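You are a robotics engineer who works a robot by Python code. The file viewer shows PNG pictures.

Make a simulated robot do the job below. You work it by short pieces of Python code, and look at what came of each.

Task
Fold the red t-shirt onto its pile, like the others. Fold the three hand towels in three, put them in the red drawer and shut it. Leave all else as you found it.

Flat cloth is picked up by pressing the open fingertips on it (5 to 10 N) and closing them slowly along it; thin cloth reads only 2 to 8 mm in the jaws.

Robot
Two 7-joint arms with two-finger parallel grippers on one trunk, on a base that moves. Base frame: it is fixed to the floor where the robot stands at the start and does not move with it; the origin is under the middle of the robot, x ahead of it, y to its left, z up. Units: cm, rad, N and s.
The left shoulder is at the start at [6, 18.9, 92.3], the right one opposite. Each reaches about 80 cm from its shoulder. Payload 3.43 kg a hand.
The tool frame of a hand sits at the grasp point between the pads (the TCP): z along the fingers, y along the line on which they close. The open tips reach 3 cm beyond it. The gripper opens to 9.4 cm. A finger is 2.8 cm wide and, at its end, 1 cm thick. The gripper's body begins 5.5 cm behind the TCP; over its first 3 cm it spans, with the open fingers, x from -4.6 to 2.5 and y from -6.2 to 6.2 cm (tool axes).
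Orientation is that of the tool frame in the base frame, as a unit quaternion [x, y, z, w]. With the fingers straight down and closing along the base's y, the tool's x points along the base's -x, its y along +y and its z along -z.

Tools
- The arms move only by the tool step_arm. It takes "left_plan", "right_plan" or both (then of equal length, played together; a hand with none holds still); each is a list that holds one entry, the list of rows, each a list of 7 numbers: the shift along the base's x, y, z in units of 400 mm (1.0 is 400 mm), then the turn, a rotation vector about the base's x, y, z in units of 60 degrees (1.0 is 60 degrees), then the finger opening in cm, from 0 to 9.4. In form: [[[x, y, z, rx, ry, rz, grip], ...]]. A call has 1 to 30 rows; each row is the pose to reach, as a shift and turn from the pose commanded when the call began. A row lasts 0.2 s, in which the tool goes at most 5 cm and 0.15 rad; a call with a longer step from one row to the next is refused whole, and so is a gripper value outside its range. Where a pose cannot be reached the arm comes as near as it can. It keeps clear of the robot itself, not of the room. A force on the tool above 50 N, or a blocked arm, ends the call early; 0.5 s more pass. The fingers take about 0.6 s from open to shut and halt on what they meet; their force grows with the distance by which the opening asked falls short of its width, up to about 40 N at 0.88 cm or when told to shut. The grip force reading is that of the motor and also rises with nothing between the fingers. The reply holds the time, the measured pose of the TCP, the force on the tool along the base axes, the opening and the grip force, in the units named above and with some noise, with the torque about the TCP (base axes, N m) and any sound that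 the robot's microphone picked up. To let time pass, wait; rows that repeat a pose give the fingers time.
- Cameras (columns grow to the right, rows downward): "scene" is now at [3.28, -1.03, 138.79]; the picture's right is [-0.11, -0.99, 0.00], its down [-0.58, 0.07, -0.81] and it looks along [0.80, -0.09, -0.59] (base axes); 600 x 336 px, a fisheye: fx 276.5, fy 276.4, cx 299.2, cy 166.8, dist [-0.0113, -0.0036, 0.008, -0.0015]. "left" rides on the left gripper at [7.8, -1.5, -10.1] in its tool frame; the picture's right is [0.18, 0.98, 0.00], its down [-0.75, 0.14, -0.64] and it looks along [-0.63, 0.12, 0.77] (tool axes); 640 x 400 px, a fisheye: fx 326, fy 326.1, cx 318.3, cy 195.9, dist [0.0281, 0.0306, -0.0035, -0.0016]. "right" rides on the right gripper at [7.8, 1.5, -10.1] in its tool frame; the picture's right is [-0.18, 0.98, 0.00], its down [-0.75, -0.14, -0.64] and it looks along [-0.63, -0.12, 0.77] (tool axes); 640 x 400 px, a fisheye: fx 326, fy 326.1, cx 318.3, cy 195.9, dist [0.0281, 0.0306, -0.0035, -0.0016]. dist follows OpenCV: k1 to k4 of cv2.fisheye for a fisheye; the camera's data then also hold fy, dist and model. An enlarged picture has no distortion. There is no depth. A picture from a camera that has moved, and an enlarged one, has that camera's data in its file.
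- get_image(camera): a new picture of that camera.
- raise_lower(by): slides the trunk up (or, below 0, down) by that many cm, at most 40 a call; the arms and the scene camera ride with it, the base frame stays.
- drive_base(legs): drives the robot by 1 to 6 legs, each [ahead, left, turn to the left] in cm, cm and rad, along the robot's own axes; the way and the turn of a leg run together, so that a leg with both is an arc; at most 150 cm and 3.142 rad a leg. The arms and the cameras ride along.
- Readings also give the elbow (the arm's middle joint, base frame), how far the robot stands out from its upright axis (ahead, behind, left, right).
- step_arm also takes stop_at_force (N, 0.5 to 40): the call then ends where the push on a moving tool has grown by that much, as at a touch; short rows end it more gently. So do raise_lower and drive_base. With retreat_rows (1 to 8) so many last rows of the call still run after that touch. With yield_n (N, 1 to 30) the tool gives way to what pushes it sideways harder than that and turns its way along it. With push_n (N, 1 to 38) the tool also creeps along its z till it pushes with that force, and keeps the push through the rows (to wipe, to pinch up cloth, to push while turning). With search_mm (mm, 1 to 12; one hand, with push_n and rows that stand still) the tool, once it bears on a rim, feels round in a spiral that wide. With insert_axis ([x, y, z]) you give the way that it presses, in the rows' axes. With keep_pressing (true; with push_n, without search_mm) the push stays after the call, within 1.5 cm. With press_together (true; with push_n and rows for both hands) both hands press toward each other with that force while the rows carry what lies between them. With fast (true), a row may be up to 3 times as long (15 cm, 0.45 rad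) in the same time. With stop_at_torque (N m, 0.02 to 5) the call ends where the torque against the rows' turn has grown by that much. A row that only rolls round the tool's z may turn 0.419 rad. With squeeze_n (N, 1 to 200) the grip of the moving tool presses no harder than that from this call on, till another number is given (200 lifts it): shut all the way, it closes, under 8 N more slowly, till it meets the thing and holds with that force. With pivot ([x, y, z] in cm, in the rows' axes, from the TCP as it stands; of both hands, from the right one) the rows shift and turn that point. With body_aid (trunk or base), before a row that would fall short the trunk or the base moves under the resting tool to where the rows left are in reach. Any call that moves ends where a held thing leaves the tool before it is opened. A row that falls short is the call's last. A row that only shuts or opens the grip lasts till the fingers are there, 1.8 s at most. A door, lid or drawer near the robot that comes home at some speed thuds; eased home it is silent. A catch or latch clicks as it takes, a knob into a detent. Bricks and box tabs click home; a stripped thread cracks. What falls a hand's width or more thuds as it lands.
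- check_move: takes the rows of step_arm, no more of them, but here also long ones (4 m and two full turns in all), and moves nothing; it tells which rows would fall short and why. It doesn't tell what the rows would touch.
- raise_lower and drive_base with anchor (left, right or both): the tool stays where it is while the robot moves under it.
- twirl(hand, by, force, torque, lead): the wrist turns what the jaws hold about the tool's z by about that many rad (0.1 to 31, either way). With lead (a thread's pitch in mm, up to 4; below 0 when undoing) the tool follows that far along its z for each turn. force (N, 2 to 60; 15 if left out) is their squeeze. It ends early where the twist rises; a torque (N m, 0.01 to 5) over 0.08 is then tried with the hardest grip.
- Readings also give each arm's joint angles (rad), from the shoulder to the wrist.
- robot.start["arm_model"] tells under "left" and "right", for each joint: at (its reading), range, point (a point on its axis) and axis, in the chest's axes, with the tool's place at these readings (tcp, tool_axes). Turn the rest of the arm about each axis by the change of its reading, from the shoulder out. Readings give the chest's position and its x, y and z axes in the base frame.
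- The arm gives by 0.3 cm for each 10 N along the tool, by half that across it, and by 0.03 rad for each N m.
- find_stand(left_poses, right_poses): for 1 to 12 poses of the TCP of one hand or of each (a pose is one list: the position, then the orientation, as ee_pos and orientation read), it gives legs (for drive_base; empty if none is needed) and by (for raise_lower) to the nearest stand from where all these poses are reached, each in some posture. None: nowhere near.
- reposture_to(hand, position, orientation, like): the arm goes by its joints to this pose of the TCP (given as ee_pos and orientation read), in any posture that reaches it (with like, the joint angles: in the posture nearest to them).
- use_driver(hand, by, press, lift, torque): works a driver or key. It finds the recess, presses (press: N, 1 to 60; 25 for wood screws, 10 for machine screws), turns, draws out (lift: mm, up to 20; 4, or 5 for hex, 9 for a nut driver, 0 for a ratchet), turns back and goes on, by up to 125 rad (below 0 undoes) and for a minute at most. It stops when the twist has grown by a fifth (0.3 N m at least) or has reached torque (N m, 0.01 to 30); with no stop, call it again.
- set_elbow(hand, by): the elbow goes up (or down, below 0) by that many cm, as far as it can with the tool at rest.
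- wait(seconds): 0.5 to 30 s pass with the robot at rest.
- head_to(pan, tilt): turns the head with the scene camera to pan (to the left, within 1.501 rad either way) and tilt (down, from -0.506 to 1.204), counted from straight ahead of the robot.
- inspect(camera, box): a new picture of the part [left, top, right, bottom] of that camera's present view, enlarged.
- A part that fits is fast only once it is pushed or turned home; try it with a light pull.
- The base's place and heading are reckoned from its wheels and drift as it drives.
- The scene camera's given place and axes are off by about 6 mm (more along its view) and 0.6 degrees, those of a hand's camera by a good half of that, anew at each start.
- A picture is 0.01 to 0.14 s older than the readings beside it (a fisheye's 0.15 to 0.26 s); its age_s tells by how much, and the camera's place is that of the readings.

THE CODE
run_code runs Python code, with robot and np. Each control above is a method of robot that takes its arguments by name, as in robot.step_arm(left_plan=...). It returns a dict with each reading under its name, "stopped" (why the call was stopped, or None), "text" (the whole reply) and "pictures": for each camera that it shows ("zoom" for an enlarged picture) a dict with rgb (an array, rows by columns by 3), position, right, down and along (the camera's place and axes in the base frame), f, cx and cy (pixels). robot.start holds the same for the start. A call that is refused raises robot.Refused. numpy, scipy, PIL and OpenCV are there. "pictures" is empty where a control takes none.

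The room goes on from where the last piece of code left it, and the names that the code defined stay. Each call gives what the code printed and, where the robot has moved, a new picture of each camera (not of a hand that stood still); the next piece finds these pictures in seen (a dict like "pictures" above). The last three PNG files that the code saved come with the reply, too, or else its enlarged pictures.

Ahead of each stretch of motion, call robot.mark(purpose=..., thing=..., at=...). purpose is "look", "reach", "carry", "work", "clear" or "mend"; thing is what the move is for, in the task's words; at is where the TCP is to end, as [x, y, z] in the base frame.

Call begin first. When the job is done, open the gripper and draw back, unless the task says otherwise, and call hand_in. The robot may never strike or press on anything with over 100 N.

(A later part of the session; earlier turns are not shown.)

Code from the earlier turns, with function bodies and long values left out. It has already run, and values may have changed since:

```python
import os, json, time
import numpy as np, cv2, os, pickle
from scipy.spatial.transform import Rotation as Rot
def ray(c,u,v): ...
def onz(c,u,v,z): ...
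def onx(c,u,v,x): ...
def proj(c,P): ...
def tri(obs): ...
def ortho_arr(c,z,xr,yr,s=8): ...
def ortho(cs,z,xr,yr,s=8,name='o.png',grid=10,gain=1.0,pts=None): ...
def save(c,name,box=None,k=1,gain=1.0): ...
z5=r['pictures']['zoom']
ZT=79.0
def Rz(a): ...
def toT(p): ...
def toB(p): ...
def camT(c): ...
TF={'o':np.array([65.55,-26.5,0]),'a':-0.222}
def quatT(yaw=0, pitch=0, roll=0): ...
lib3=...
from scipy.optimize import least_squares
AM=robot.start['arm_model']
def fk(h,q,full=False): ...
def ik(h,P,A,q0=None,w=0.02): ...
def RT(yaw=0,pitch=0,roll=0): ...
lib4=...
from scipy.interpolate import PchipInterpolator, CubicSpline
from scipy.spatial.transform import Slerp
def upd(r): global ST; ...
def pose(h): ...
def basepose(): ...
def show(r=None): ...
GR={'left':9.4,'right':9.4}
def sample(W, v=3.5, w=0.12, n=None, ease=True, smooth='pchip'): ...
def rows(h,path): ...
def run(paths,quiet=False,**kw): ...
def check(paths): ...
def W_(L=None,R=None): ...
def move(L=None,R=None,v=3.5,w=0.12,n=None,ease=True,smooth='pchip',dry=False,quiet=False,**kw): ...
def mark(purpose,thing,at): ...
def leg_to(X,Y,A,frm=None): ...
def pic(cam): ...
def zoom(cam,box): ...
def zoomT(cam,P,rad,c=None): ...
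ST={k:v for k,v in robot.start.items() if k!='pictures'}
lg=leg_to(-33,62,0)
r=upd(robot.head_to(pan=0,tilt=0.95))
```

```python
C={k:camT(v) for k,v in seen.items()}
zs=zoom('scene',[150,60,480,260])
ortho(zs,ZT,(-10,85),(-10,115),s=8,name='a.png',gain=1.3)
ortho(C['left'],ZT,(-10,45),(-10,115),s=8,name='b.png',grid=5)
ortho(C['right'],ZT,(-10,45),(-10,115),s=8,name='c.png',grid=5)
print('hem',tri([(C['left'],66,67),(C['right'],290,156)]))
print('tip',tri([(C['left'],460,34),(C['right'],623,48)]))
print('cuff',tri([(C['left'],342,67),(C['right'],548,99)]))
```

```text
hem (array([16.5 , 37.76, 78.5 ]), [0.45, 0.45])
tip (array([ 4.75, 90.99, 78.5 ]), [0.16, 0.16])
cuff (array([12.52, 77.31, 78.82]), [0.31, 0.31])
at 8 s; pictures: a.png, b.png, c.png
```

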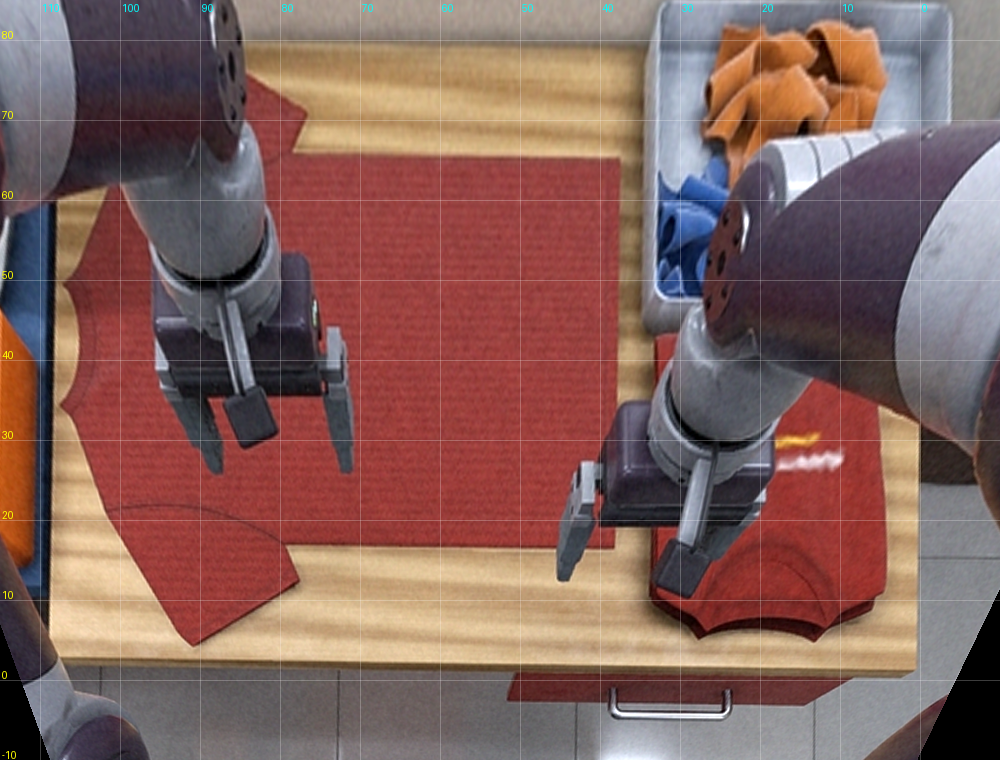

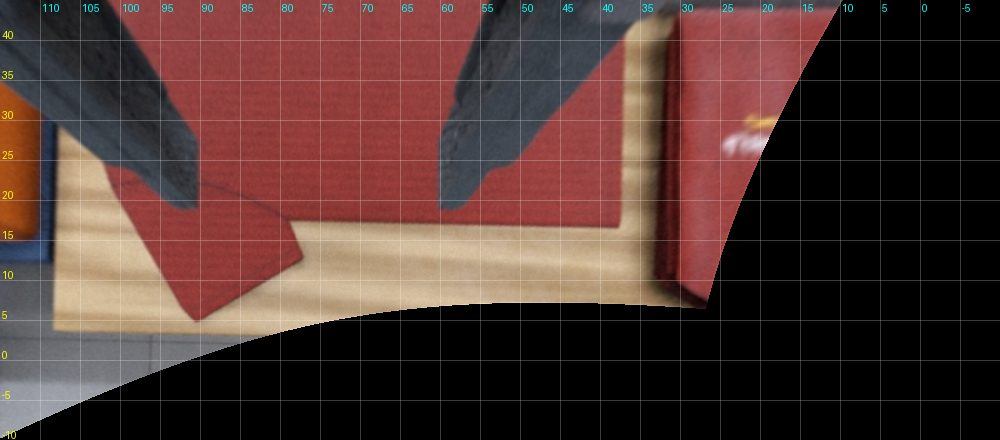

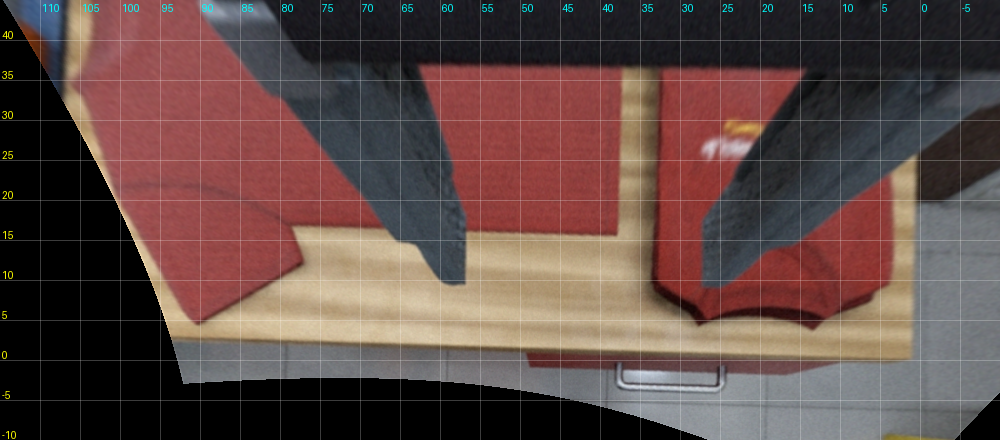

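```python
def reframe(dx,dy,da):
    TF['o']=toB([dx,dy,0]);TF['a']+=da
reframe(0.9,0.7,-0.018); ZT=78.6
C={k:pic(k) for k in ('scene','left','right')}
zp=zoom('scene',[370,130,480,255])
zr=zoom('right',[40,0,330,270])
zl=zoom('left',[0,0,130,220])
show()
```

```text
left p [  6.42  72.69 108.89] z-ax [ 0.01  0.   -1.  ] y-ax [-0.02  1.    0.  ] F [ 0.2 -0.1  0. ] gap 9.41 gf 0.0
right p [ -2.17  44.45 108.36] z-ax [-0.    0.01 -1.  ] y-ax [-0.02  1.    0.01] F [-0.6 -0.1 -0.3] gap 9.41 gf 0.1
t 8.1 base [-33.2   60.28   0.01] chest z 112.19
at 8 s; pictures: 030_zoom.png, 031_zoom.png, 032_zoom.png
```

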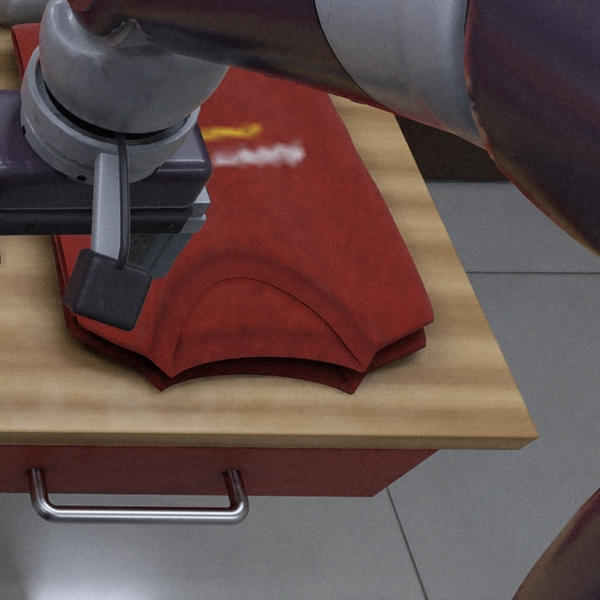

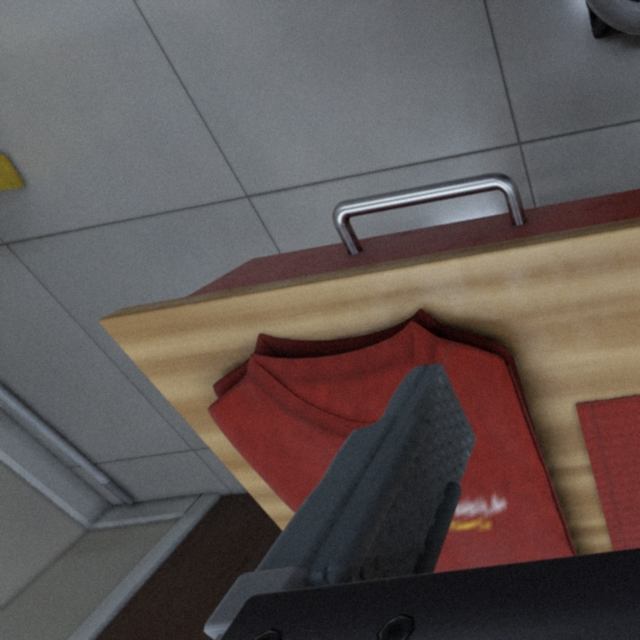

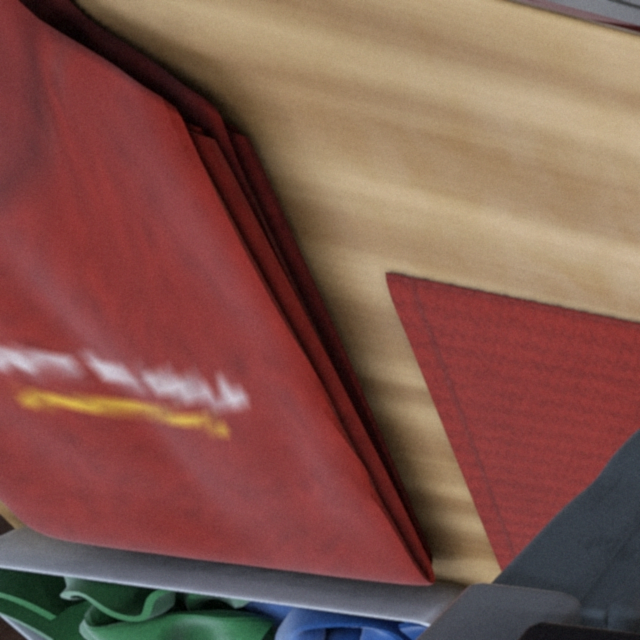

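```python
print('R shoulder',tri([(zp,433,320),(zr,210,407)]))
print('R collar',tri([(zp,363,372),(zr,253,354)]))
print('L collar',tri([(zp,171,377),(zr,413,321)]))
print('L shoulder',tri([(zl,168,101),(zr,503,357)]))
print('far L',tri([(zl,433,583),(zp,13,24)]))
print('table corner',tri([(zp,538,437),(zr,101,322)]))
print('handle R',tri([(zp,238,513),(zr,343,210)]))
print('handle L',tri([(zp,46,511),(zr,503,183)]))
print('handle R foot',tri([(zp,232,473),(zr,355,250)]))
print('drawer bottom R',tri([(zp,373,496),(zr,253,259)]))
print('hem',tri([(zl,386,272),(zr,576,403)]))
for z in (81,82,83): print(z,onz(zl,433,583,z),onz(zl,168,101,z),onz(zl,40,535,z))
zs=zoom('scene',[150,60,480,260])
ortho(zs,ZT,(-10,85),(-10,115),s=8,name='a.png',gain=1.3)
```

```text
R shoulder (array([ 7.58,  6.82, 82.3 ]), [0.57, 0.57])
R collar (array([ 3.72, 13.11, 81.65]), [0.41, 0.41])
L collar (array([ 2.05, 28.65, 84.52]), [0.17, 0.17])
L shoulder (array([ 7.14, 33.32, 82.25]), [0.32, 0.32])
far L (array([38.22, 34.17, 82.52]), [0.07, 0.07])
table corner (array([-0.15,  0.29, 79.1 ]), [0.43, 0.43])
handle R (array([-4.05, 21.46, 73.61]), [0.35, 0.35])
handle L (array([-3.56, 35.19, 72.25]), [0.14, 0.14])
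handle R foot (array([-1.05, 21.18, 74.  ]), [0.25, 0.25])
drawer bottom R (array([-0.49,  6.87, 67.17]), [0.43, 0.43])
hem (array([14.72, 37.34, 78.62]), [0.42, 0.42])
81 [39.76 32.69 81.  ] [ 7.75 31.76 81.  ] [40.48  4.43 81.  ]
82 [38.68 33.71 82.  ] [ 7.51 32.8  82.  ] [39.38  6.19 82.  ]
83 [37.6  34.72 83.  ] [ 7.27 33.84 83.  ] [38.28  7.94 83.  ]
at 8 s; pictures: a.png
```

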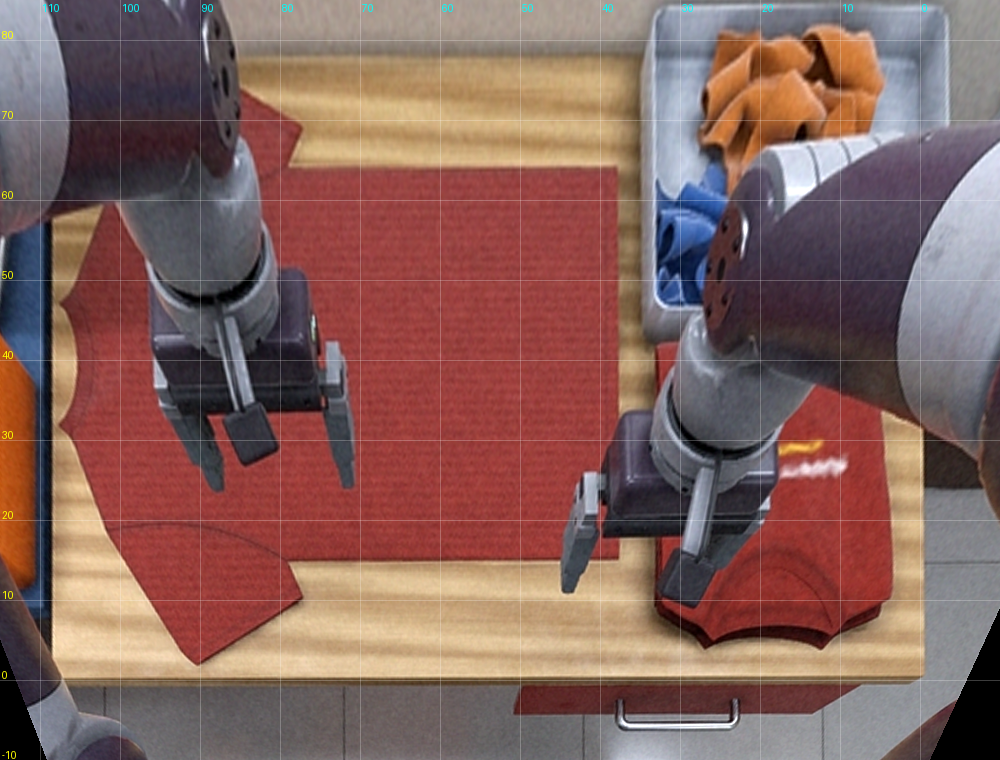

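```python
RL=RT(-np.pi/2); RR=RT(np.pi/2)
L=[([6.4,89.7,85],RL,4.5),([-9.3,89.7,83],RL,0),([7.9,89.7,97],RL,0),([25,89.7,82.5],RL,0),([30,89.7,88],RL,0)]
R=[([18,40.1,85],RR,4.5),([2.2,40.1,83],RR,0),([7.9,40.1,87],RR,0),([13.6,40.1,82.5],RR,0),([19,40.1,88],RR,0)]
move(L,R,dry=True)
mark('reach','red t-shirt',[6.4,89.7,85])
r=move([([6.4,89.7,85],RL,4.5)],[([18,40.1,85],RR,4.5)])
print(ST['left_joint angles'],ST['right_joint angles'])
```

```text
36 rows: left hand would fall short: row 28, 29, 30 (row 28: joint 6 at its end (1 is at the shoulder); short by 0.5 cm and 0.0 rad; no clear posture reaches the last pose from here; it does with the base 10.0 cm ahead and 0.0 to the left; it does with the tool turned by [0.14, -0.227, 0.0] rad about the base axes; with body_aid the robot looks for a place from which the rows are in reach)
left p [ 6.36 89.69 85.11] z-ax [-0. -0. -1.] y-ax [ 1.  0. -0.] F [ 0.1 -0.1  0.1] gap 4.6 gf 0.0
right p [17.94 40.14 85.05] z-ax [ 0.  0. -1.] y-ax [-1.  0. -0.] F [ 0.   0.3 -0.1] gap 4.6 gf 0.0
t 12.4 base [-33.2   60.28   0.01] chest z 112.27
  > left joints allow a turn about the tool's z of: [1.047, -4.887]
  > right joints allow a turn about the tool's z of: [4.538, -1.396]
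[0.29, 0.557, 0.499, 1.784, 0.003, 0.305, -1.873] [0.042, 0.853, 0.237, 1.504, 0.002, 0.545, -1.599]
at 12 s; pictures: scene, right, left
```

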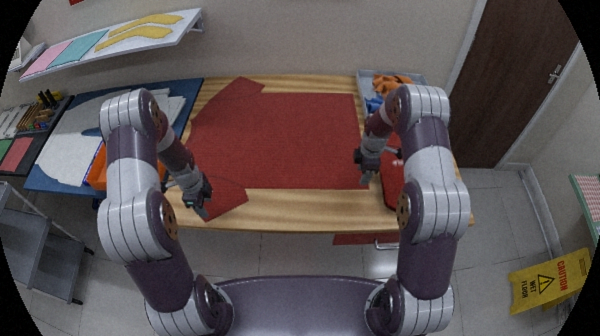

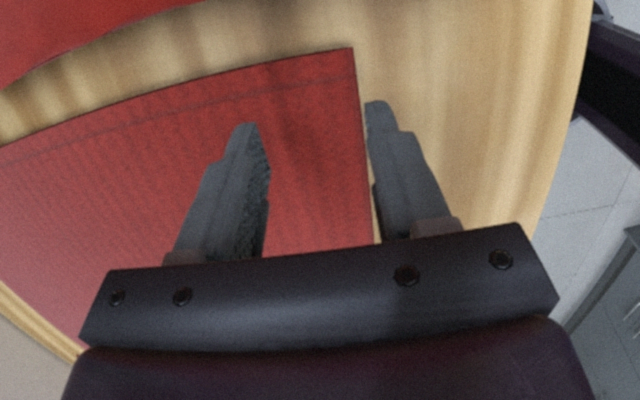

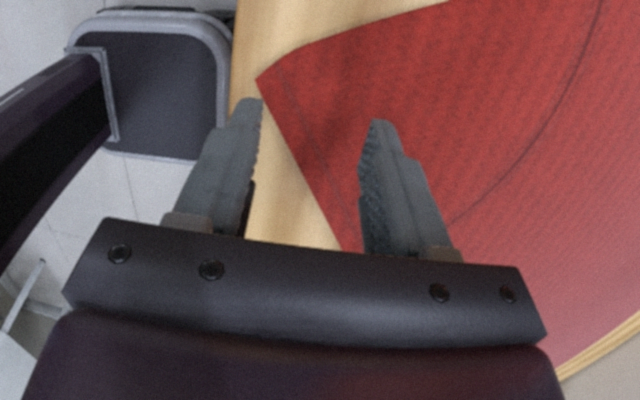

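```python
C={k:camT(v) for k,v in seen.items()}
b=basepose()
for z in (20,25,30): print(z,[onz(C['left'],u,v,z)[:2]-b[:2] for u,v in [(100,53),(110,138),(228,100),(76,20)]])
def ony(c,u,v,y):
    d=ray(c,u,v);p=np.array(c['position']);return p+d*(y-p[1])/d[1]
for yy in (-6,-10):
    print(yy,[ony(C['left'],u,v,b[1]+yy)-[b[0],b[1],0] for u,v in [(110,138),(60,190),(2,268)]])
print('tip',onz(C['left'],255,79,ZT),'hem',onz(C['right'],353,47,ZT),onz(C['right'],374,240,ZT))
ortho(C['left'],ZT,(-3,22),(77,102),s=24,name='a.png',grid=2,pts=[[4.15,89.7],[8.65,89.7]])
ortho(C['right'],ZT,(7,32),(28,53),s=24,name='b.png',grid=2,pts=[[15.75,40.1],[20.25,40.1]])
wl=zoom('left',[0,0,130,300])
```

```text
20 [array([-14.78,  11.5 ]), array([-15.84, -14.66]), array([21.06,  1.8 ]), array([-21.34,  20.2 ])]
25 [array([-11.26,  13.21]), array([-12.26, -11.21]), array([22.2 ,  4.15]), array([-17.39,  21.33])]
30 [array([-7.74, 14.92]), array([-8.67, -7.76]), array([23.33,  6.51]), array([-13.44,  22.47])]
-6 [array([-6.84, -6.  , 32.55]), array([-7.83, -6.  , 53.3 ]), array([-7.53, -6.  , 73.83])]
-10 [array([-11.  , -10.  ,  26.75]), array([-12.09, -10.  ,  49.41]), array([-11.76, -10.  ,  71.85])]
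tip [ 2.59 91.15 78.6 ] hem [15.46 36.71 78.6 ] [15.66 51.05 78.6 ]
at 12 s; pictures: a.png, b.png
```

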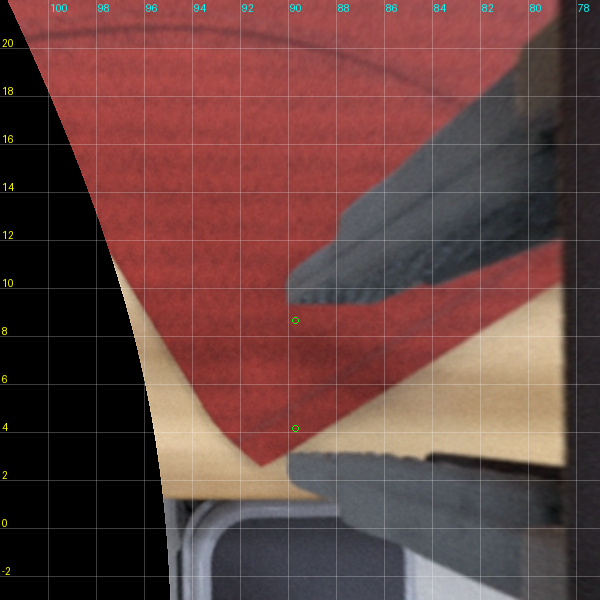

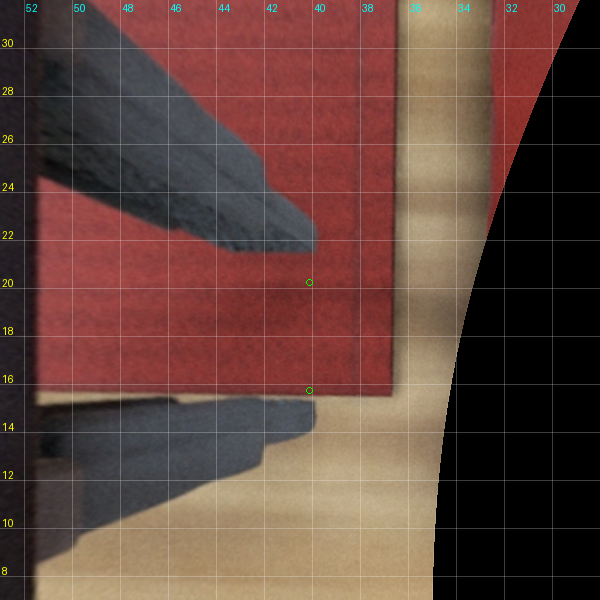

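```python
mark('reach','red t-shirt',[7,90.4,81.6])
r=move([([7.0,90.4,82.7],RL,4.5)],[([18.6,39.3,82.7],RR,4.5)],v=2,quiet=True)
def still(hs,n,g=None):
    return {h:[(*pose(h),GR[h] if g is None else g)]*n for h in hs}
r=run(still(['left','right'],8),push_n=7,keep_pressing=True)
```

```text
left p [ 6.94 90.45 81.4 ] z-ax [ 0.  0. -1.] y-ax [ 1. -0.  0.] F [-0.2 -1.2  7.3] gap 4.47 gf 0.2
right p [18.56 39.23 81.05] z-ax [ 0.  0. -1.] y-ax [-1.   -0.01 -0.  ] F [-0.7  0.7  8.9] gap 4.47 gf 0.1
t 15.5 base [-33.2   60.28   0.01] chest z 112.31
  > left joints allow a turn about the tool's z of: [1.047, -4.887]
  > right joints allow a turn about the tool's z of: [4.538, -1.396]
at 16 s; pictures: scene, right, left
```

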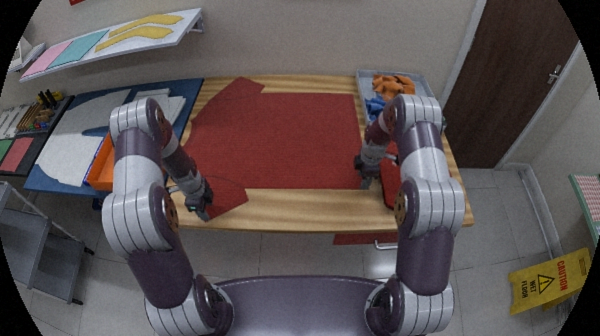

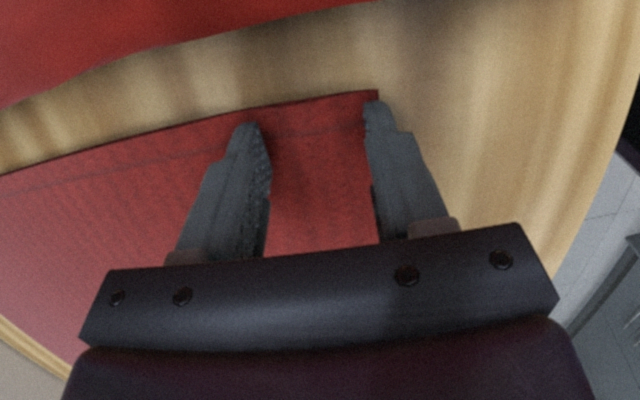

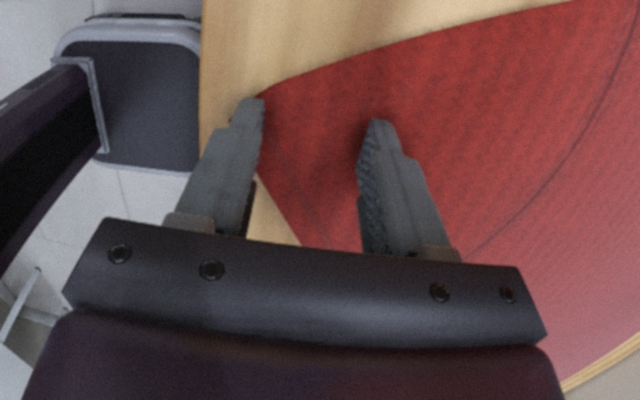

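```python
def pinch_rows(hs,shift,n=9,tail=2):
    P={}
    for h in hs:
        p,R=pose(h);g0=GR[h];s=np.array(shift[h],float)
        P[h]=[(p+s*min(1,(i+1)/n),R,g0*max(0,1-(i+1)/n)) for i in range(n+tail)]
    return P
mark('work','red t-shirt',[9,90.4,81.4])
r=run(pinch_rows(['left','right'],{'left':[2,0,0],'right':[2,0,0]}),push_n=7)
```

```text
left p [ 8.88 90.43 81.41] z-ax [ 0. -0. -1.] y-ax [1. 0. 0.] F [-1.1  0.   4.5] gap 0.38 gf 40.0
right p [20.55 39.33 81.06] z-ax [ 0. -0. -1.] y-ax [-1.   -0.01 -0.  ] F [-2.2  0.7  7.7] gap 0.55 gf 7.0
t 17.9 base [-33.2   60.28   0.01] chest z 112.28
  > left joints allow a turn about the tool's z of: [1.047, -4.887]
  > right joints allow a turn about the tool's z of: [4.538, -1.396]
at 18 s; pictures: scene, right, left
```

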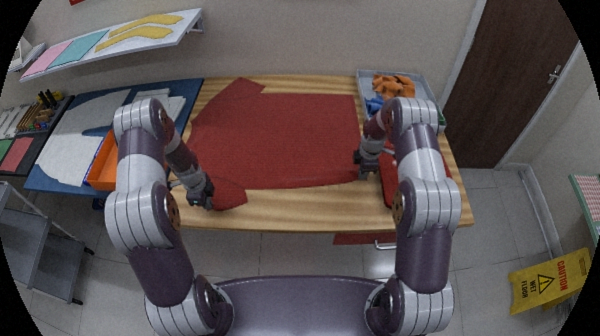

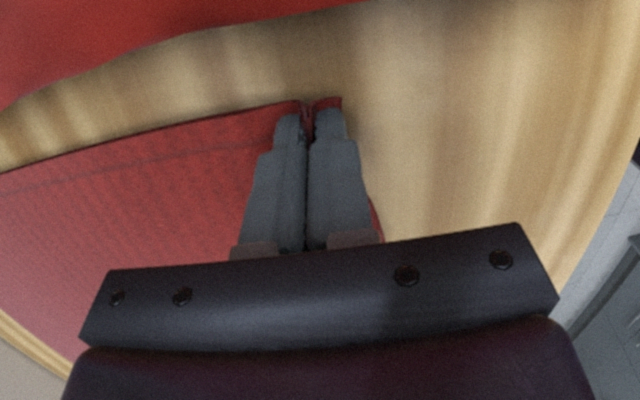

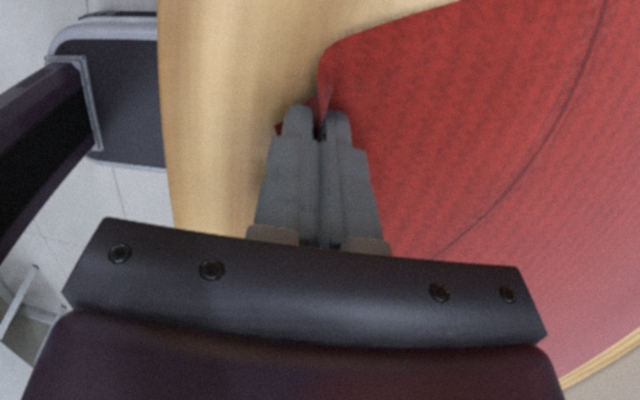

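```python
GR['left']=GR['right']=0
mark('work','red t-shirt',[-9.1,90.4,83])
r=move([([7.5,90.4,82.8],RL,0),([-9.1,90.4,83.0],RL,0)],[([19.2,39.3,82.4],RR,0),([2.55,39.3,82.6],RR,0)],v=2.2)
zs=zoom('scene',[150,60,480,260])
ortho(zs,ZT,(-20,75),(-10,115),s=8,name='a.png',gain=1.3)
```

```text
left p [-8.94 90.41 82.79] z-ax [-0.  0. -1.] y-ax [ 1.  0. -0.] F [ 0.7 -0.4 -0.3] gap 0.38 gf 39.8
right p [ 2.59 39.26 82.36] z-ax [-0.01  0.   -1.  ] y-ax [-1.    0.    0.01] F [ 0.4  0.3 -0.5] gap 0.55 gf 6.6
t 20.6 base [-33.2   60.28   0.01] chest z 112.27
  > left joints allow a turn about the tool's z of: [3.665, -5.061]
  > right joints allow a turn about the tool's z of: [6.283, -4.189]
at 21 s; pictures: scene, right, left, a.png
```

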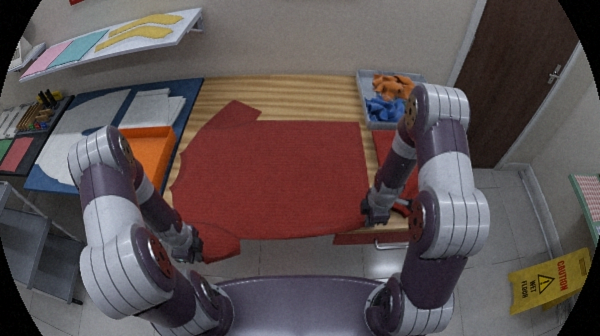

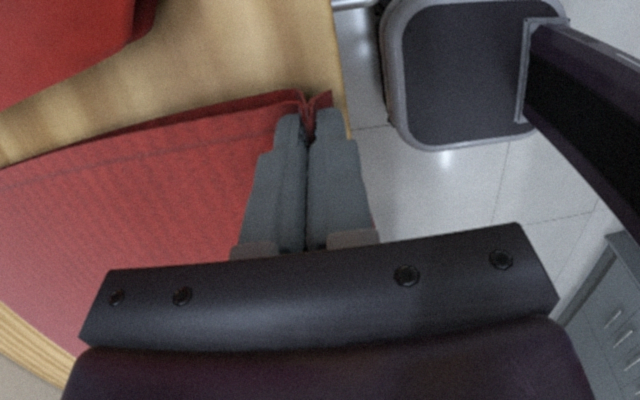

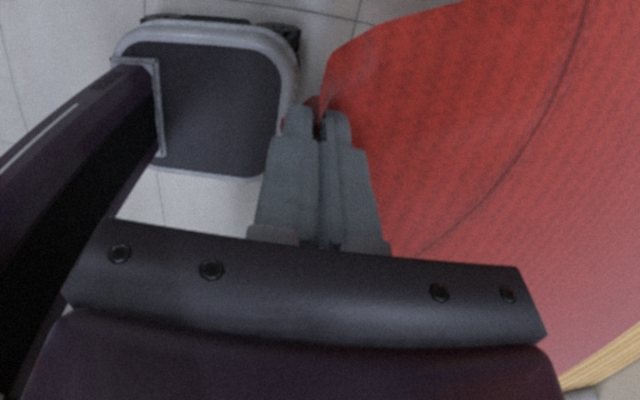

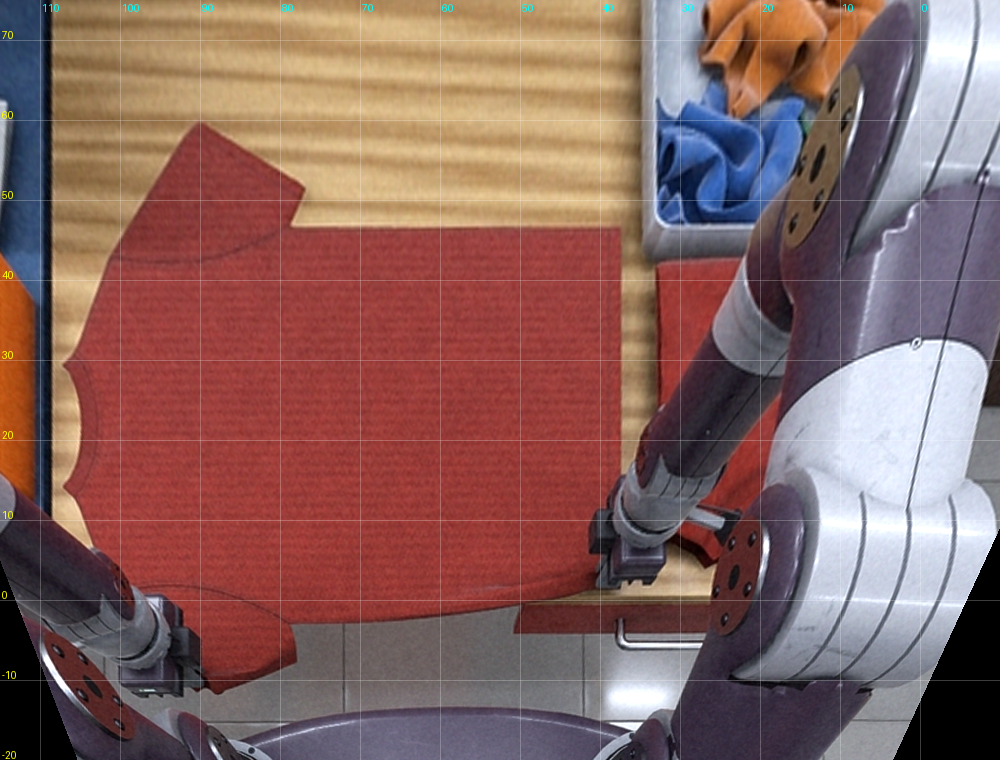

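```python
def arc(p0,p1,h,R0,R1,n=8,g=0):
    p0=np.array(p0,float);p1=np.array(p1,float);S=Slerp([0,1],Rot.from_matrix(np.array([R0,R1])));o=[]
    for i in range(1,n+1):
        f=np.pi*i/n;u=(1-np.cos(f))/2
        o.append((p0+(p1-p0)*u+[0,0,h*np.sin(f)],S([i/n]).as_matrix()[0],g))
    return o
L=arc(pose('left')[0],[25.6,90.4,83.0],15.0,RL,RL)
R=arc(pose('right')[0],[14.3,39.3,82.6],4.8,RR,RR)
move(L,R,v=2.8,dry=True)
move(L+[([30,90.4,85],RL,3)],R+[([18,39.3,85],RR,3)],v=2.8,dry=True)
```

```text
21 rows: every row is in reach
22 rows: left hand would fall short: row 21, 22 (row 21: joint 6 at its end (1 is at the shoulder); short by 1.6 cm and 0.0 rad; no clear posture reaches the last pose from here; it does with the base 10.0 cm ahead and 0.0 to the left; it does with the tool turned by [0.14, -0.227, 0.0] rad about the base axes; with body_aid the robot looks for a place from which the rows are in reach)
at 21 s; pictures: scene
```

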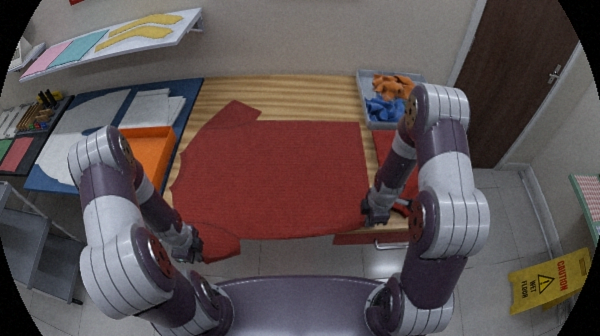

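```python
mark('work','red t-shirt',[25.6,90.4,83])
r=move(L,R,v=2.8)
zs=zoom('scene',[150,60,480,260])
ortho(zs,ZT,(-10,65),(25,115),s=10,name='a.png',gain=1.3,grid=5)
```

```text
left p [25.62 90.41 82.92] z-ax [-0.    0.01 -1.  ] y-ax [ 1. -0. -0.] F [0.3 0.1 0.7] gap 0.38 gf 39.8
right p [14.32 39.29 82.61] z-ax [ 0.  0. -1.] y-ax [-1.  0. -0.] F [ 0.  -0.1  0.3] gap 0.55 gf 6.6
t 25.6 base [-33.2   60.28   0.01] chest z 112.27
  > left joints allow a turn about the tool's z of: [1.222, -4.712]
  > right joints allow a turn about the tool's z of: [4.538, -1.396]
at 26 s; pictures: scene, right, left, a.png
```

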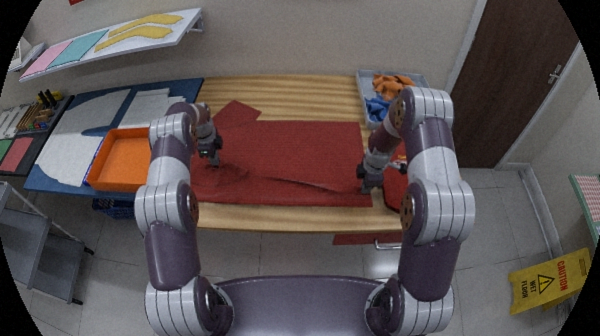

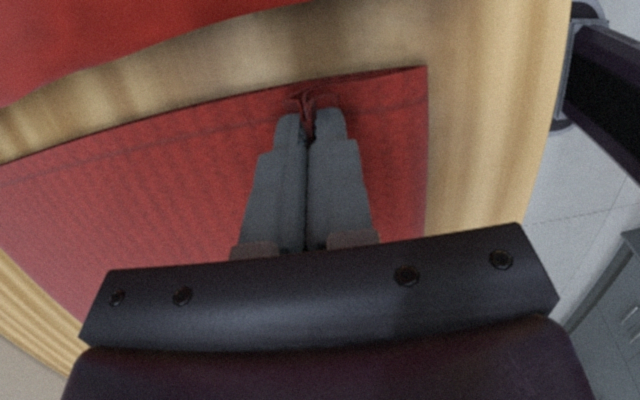

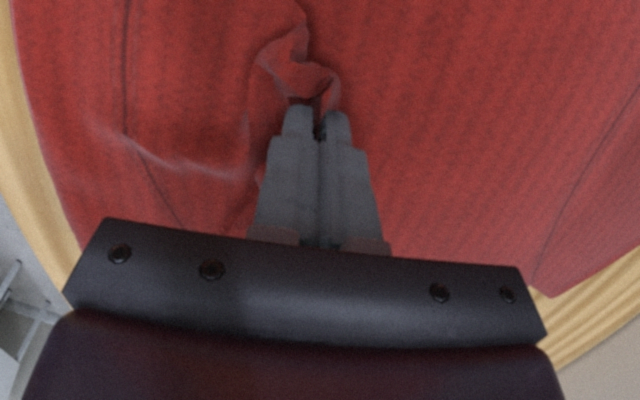

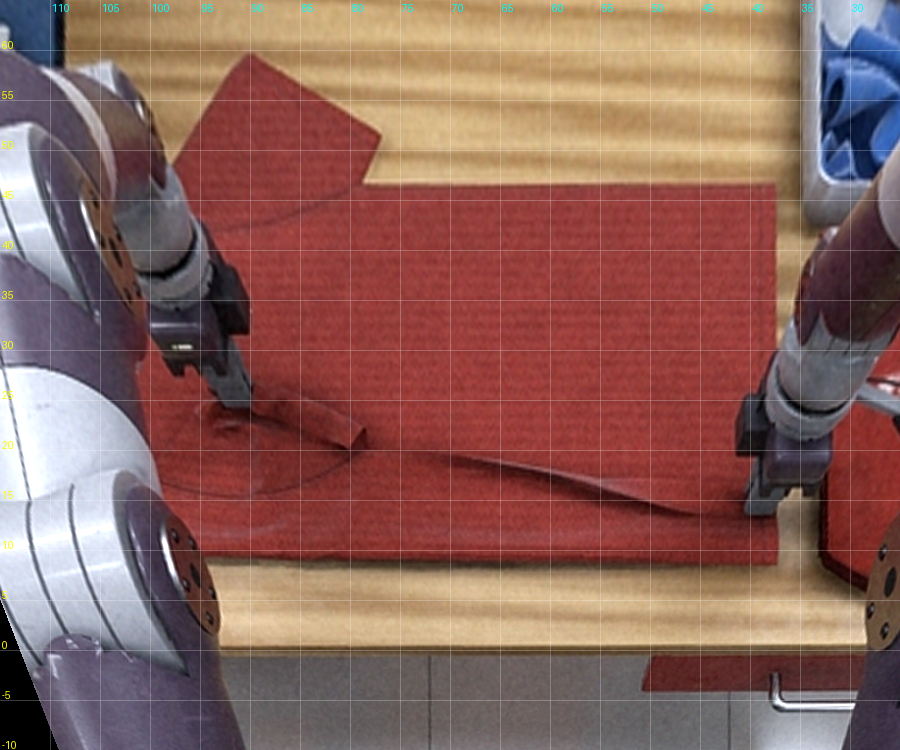

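```python
mark('clear','red t-shirt',[27.4,90.4,82.8])
r=move([([27.4,90.4,82.8],RT(-np.pi/2,0.08),4)],[([16.1,39.3,82.3],RR,4)],n=5,ease=False)
zs=zoom('scene',[180,120,400,220])
ortho(zs,ZT,(-0,45),(30,110),s=12,name='a.png',gain=1.5,grid=5)
```

```text
left p [27.35 90.4  82.8 ] z-ax [ 0.08 -0.   -1.  ] y-ax [1.   0.   0.08] F [0.2 0.3 0.1] gap 3.99 gf 0.1
right p [16.05 39.32 82.26] z-ax [-0.01 -0.   -1.  ] y-ax [-1.   -0.    0.01] F [ 0.  -0.5  0.3] gap 4.03 gf 0.1
t 27.2 base [-33.2   60.28   0.01] chest z 112.27
  > left joints allow a turn about the tool's z of: [1.047, -4.712]
  > right joints allow a turn about the tool's z of: [4.538, -1.396]
at 27 s; pictures: scene, right, left, a.png
```

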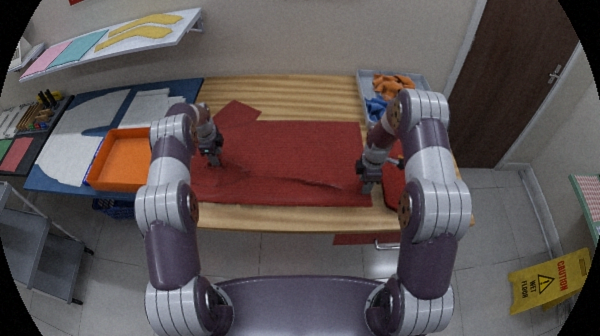

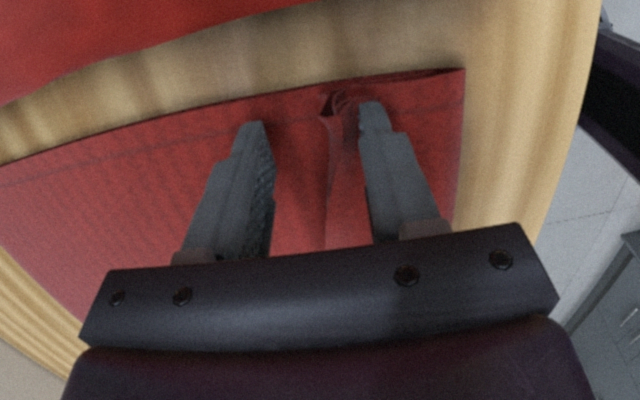

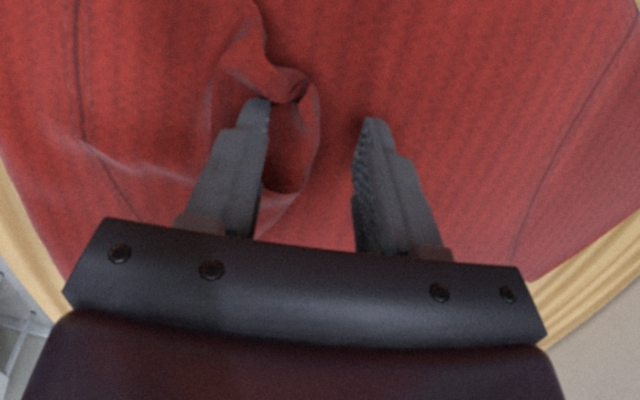

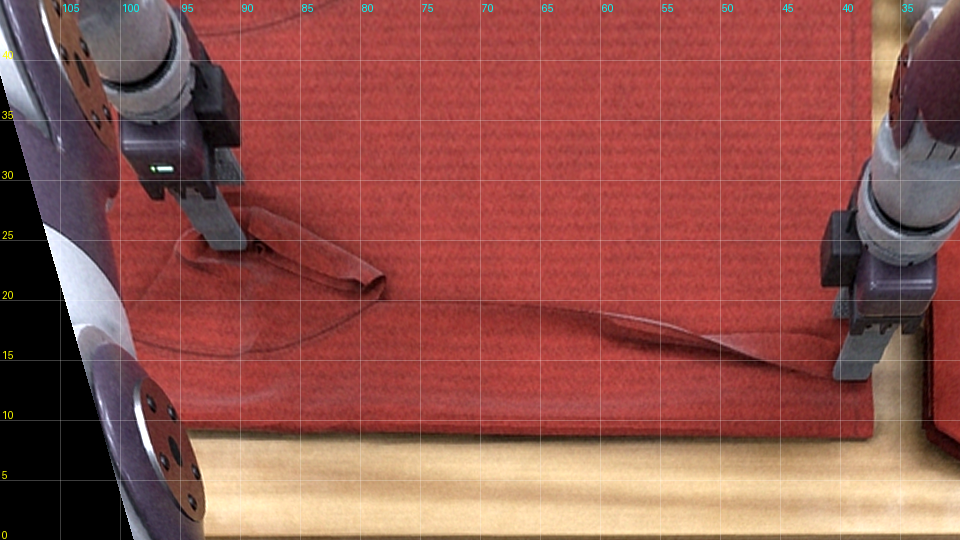

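```python
mark('work','red t-shirt',[35,90,84])
L=[([29,90.2,82.75],RT(-np.pi/2,0.22),4),([34.5,89.8,83.1],RT(-np.pi/2,0.45),4),([36.5,89.8,87],RT(-np.pi/2,0.5),4.5)]
R=[([17.5,39.5,81.95],RR,4),([23.5,39.5,81.95],RR,4),([26,39.5,87],RR,4.5)]
c=move(L,R,v=1.5,dry=True)
if 'every row' in c['text']:
    r=move(L,R,v=1.5)
    zs=zoom('scene',[180,110,400,220])
    ortho(zs,ZT,(-0,45),(30,110),s=12,name='a.png',gain=1.5,grid=5)
```

```text
11 rows: every row is in reach
left p [36.51 89.79 87.02] z-ax [ 0.48 -0.   -0.88] y-ax [ 0.88 -0.    0.48] F [0.3 2.  1.1] gap 4.58 gf 0.1
right p [26.02 39.49 86.96] z-ax [ 0.01 -0.   -1.  ] y-ax [-1.   -0.   -0.01] F [ 0.2  0.  -0.5] gap 4.35 gf 0.1
t 30.2 base [-33.2   60.28   0.01] chest z 112.27
  > left joints allow a turn about the tool's z of: [1.047, -4.887]
  > right joints allow a turn about the tool's z of: [4.538, -1.396]
at 30 s; pictures: scene, right, left, a.png
```

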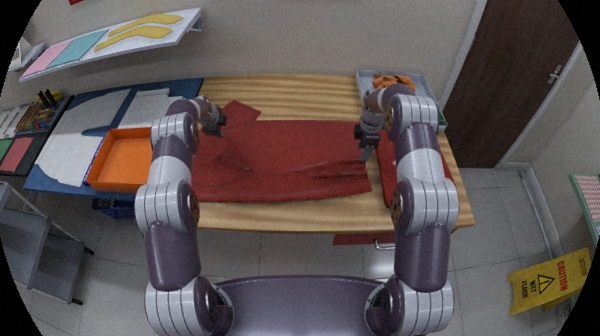

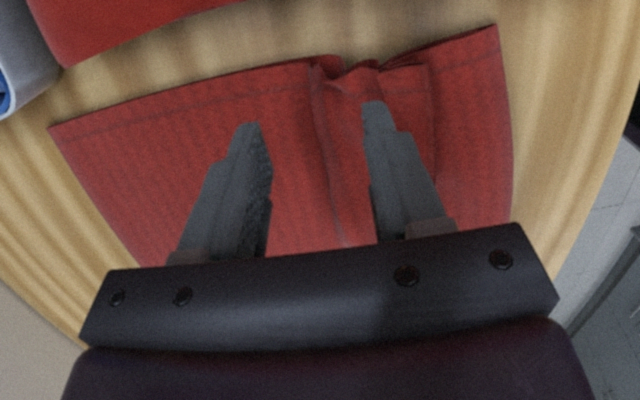

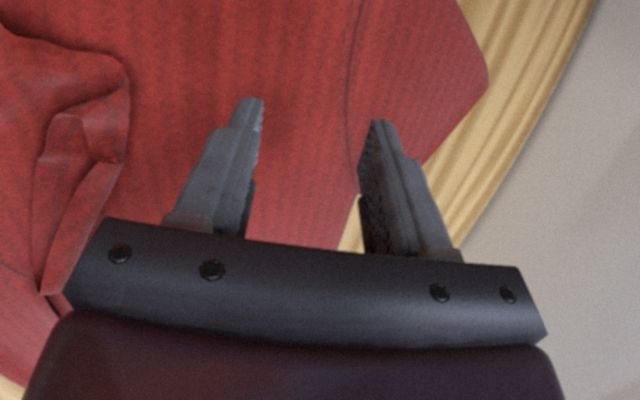

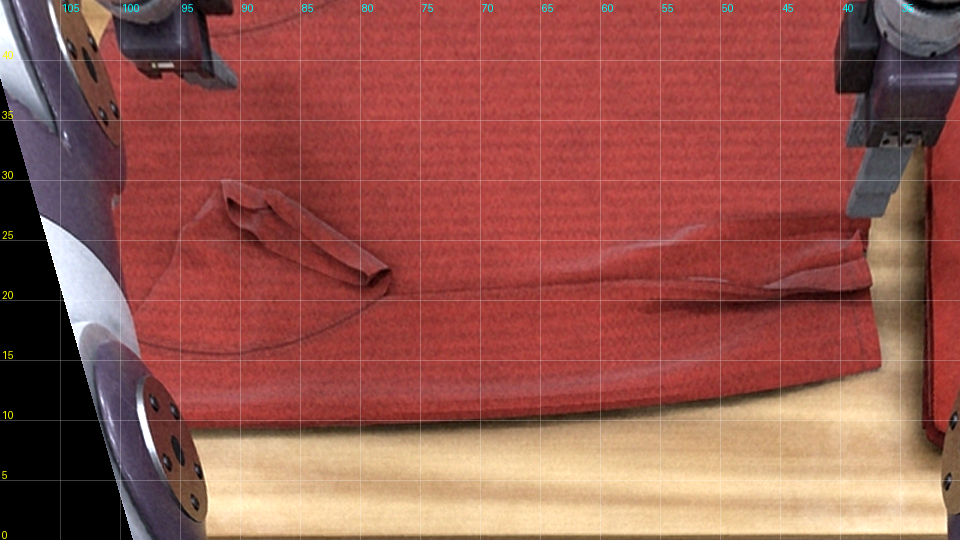

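```python
za=zoom('right',[280,0,540,220])
zb=zoom('left',[0,0,200,330])
zc=zoom('scene',[300,145,385,210])
```

```text
at 30 s; pictures: 059_zoom.png, 060_zoom.png, 061_zoom.png
```

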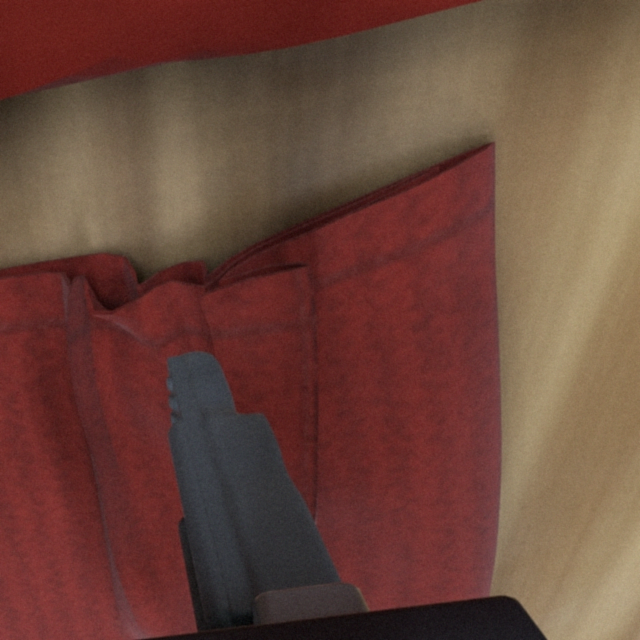

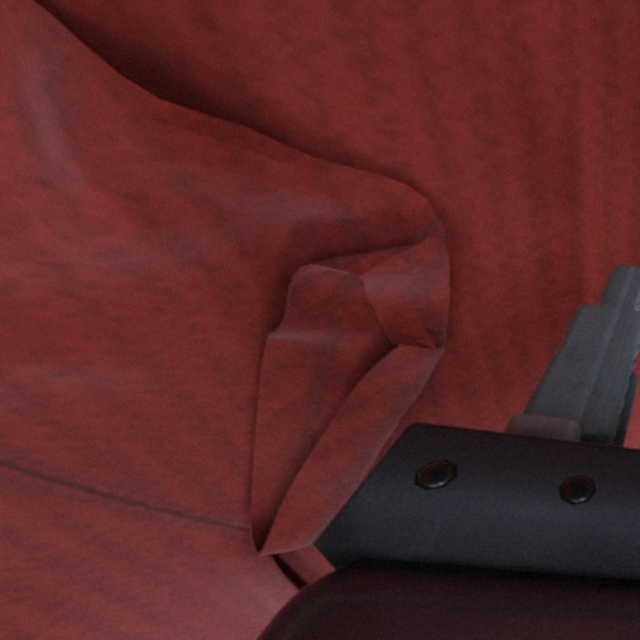

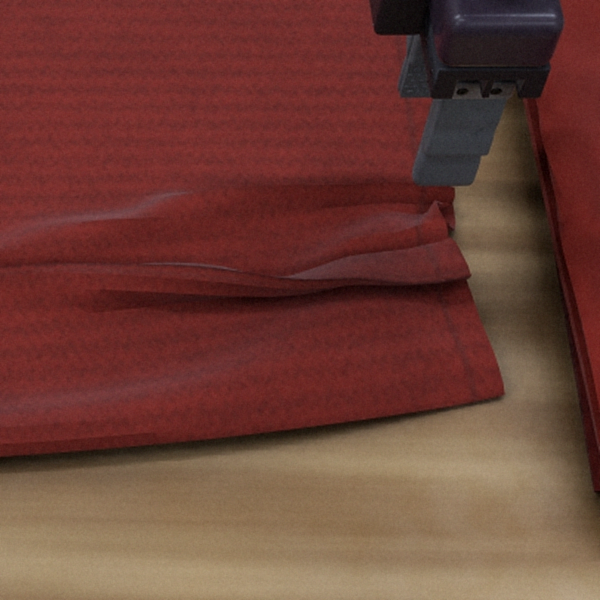

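```python
mark('mend','red t-shirt',[11.3,40.1,81.5])
r=move(None,[([19,39.5,85],RR,2),([17.2,39.4,82.5],RR,1.6)],v=2.5,quiet=True)
p=pose('right')[0]
path=[(p,RR,1.6)]*6+[(p+np.array([-5.9,0.7,0])*u,RR,1.6) for u in np.linspace(0,1,7)[1:]]+[(p+[-5.9,0.7,0],RR,1.6)]
r=run({'right':path},push_n=4)
zs=zoom('scene',[180,110,400,220])
ortho(zs,ZT,(-0,50),(30,110),s=12,name='a.png',gain=1.5,grid=5)
```

```text
left p [36.51 89.8  87.02] z-ax [ 0.48 -0.   -0.88] y-ax [ 0.88 -0.    0.48] F [0.2 2.2 1.1] gap 4.58 gf 0.0
right p [11.32 40.13 81.38] z-ax [ 0.01 -0.   -1.  ] y-ax [-1.    0.   -0.01] F [ 1.1 -0.1  2.6] gap 1.57 gf 0.1
t 35.1 base [-33.2   60.28   0.01] chest z 112.27
  > right joints allow a turn about the tool's z of: [4.538, -1.396]
at 35 s; pictures: scene, right, a.png
```

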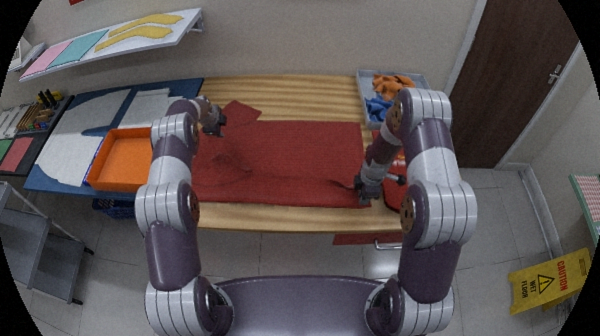

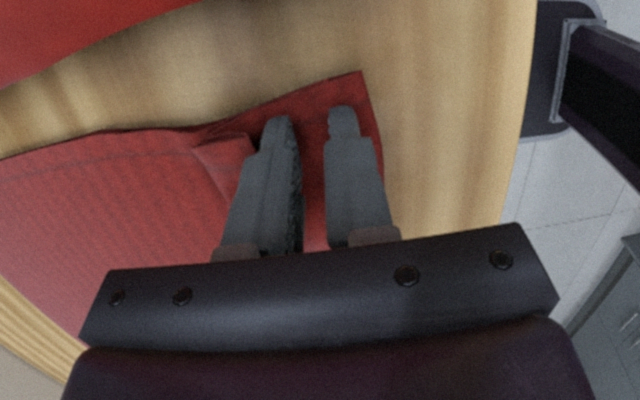

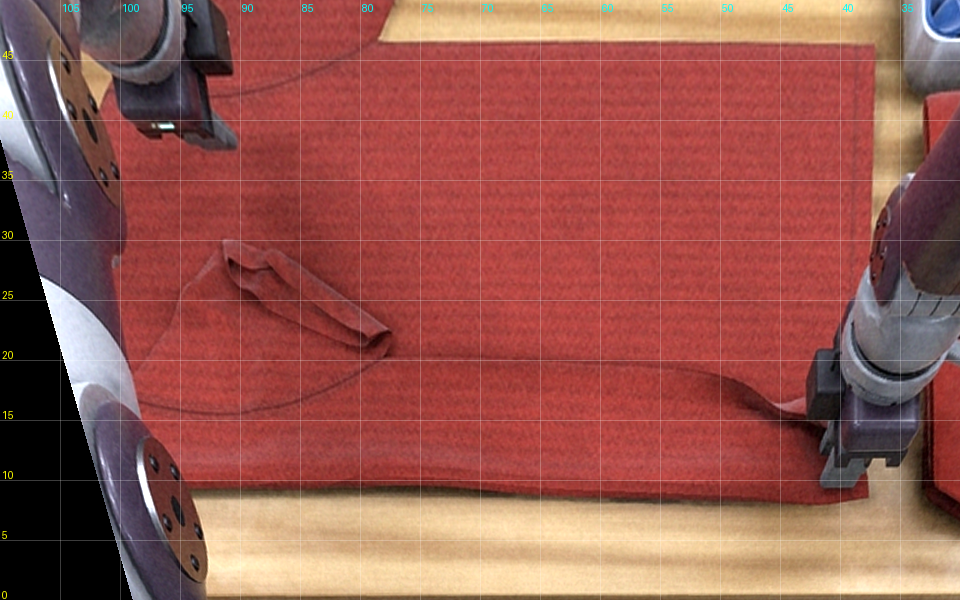

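```python
zz=zoom('right',[560,0,640,400]); print(zz['f'],zz['cx'],zz['cy'],zz['position'])
zz2=zoom('right',[600,0,640,200]); print(zz2['f'],zz2['cx'],zz2['cy'])
b=basepose()
for z in (70,75,80,85): print(z,proj(zz,[b[0]+10,b[1],z]),proj(zz2,[b[0]+10,b[1],z]),proj(zz,[b[0],b[1],z]))
```

```text
317.3 -40.6 311.0 [ 9.78 32.38 91.43]
641.2 -551.8 628.6
70 [359.48 339.74] [256.69 686.68] [485.31 325.33]
75 [418.19 382.89] [375.33 773.87] [566.4  368.39]
80 [497.2  440.96] [534.99 891.22] [677.18 427.21]
85 [609.24 523.31] [ 761.41 1057.63] [837.59 512.4 ]
at 35 s; pictures: 066_zoom.png, 067_zoom.png
```

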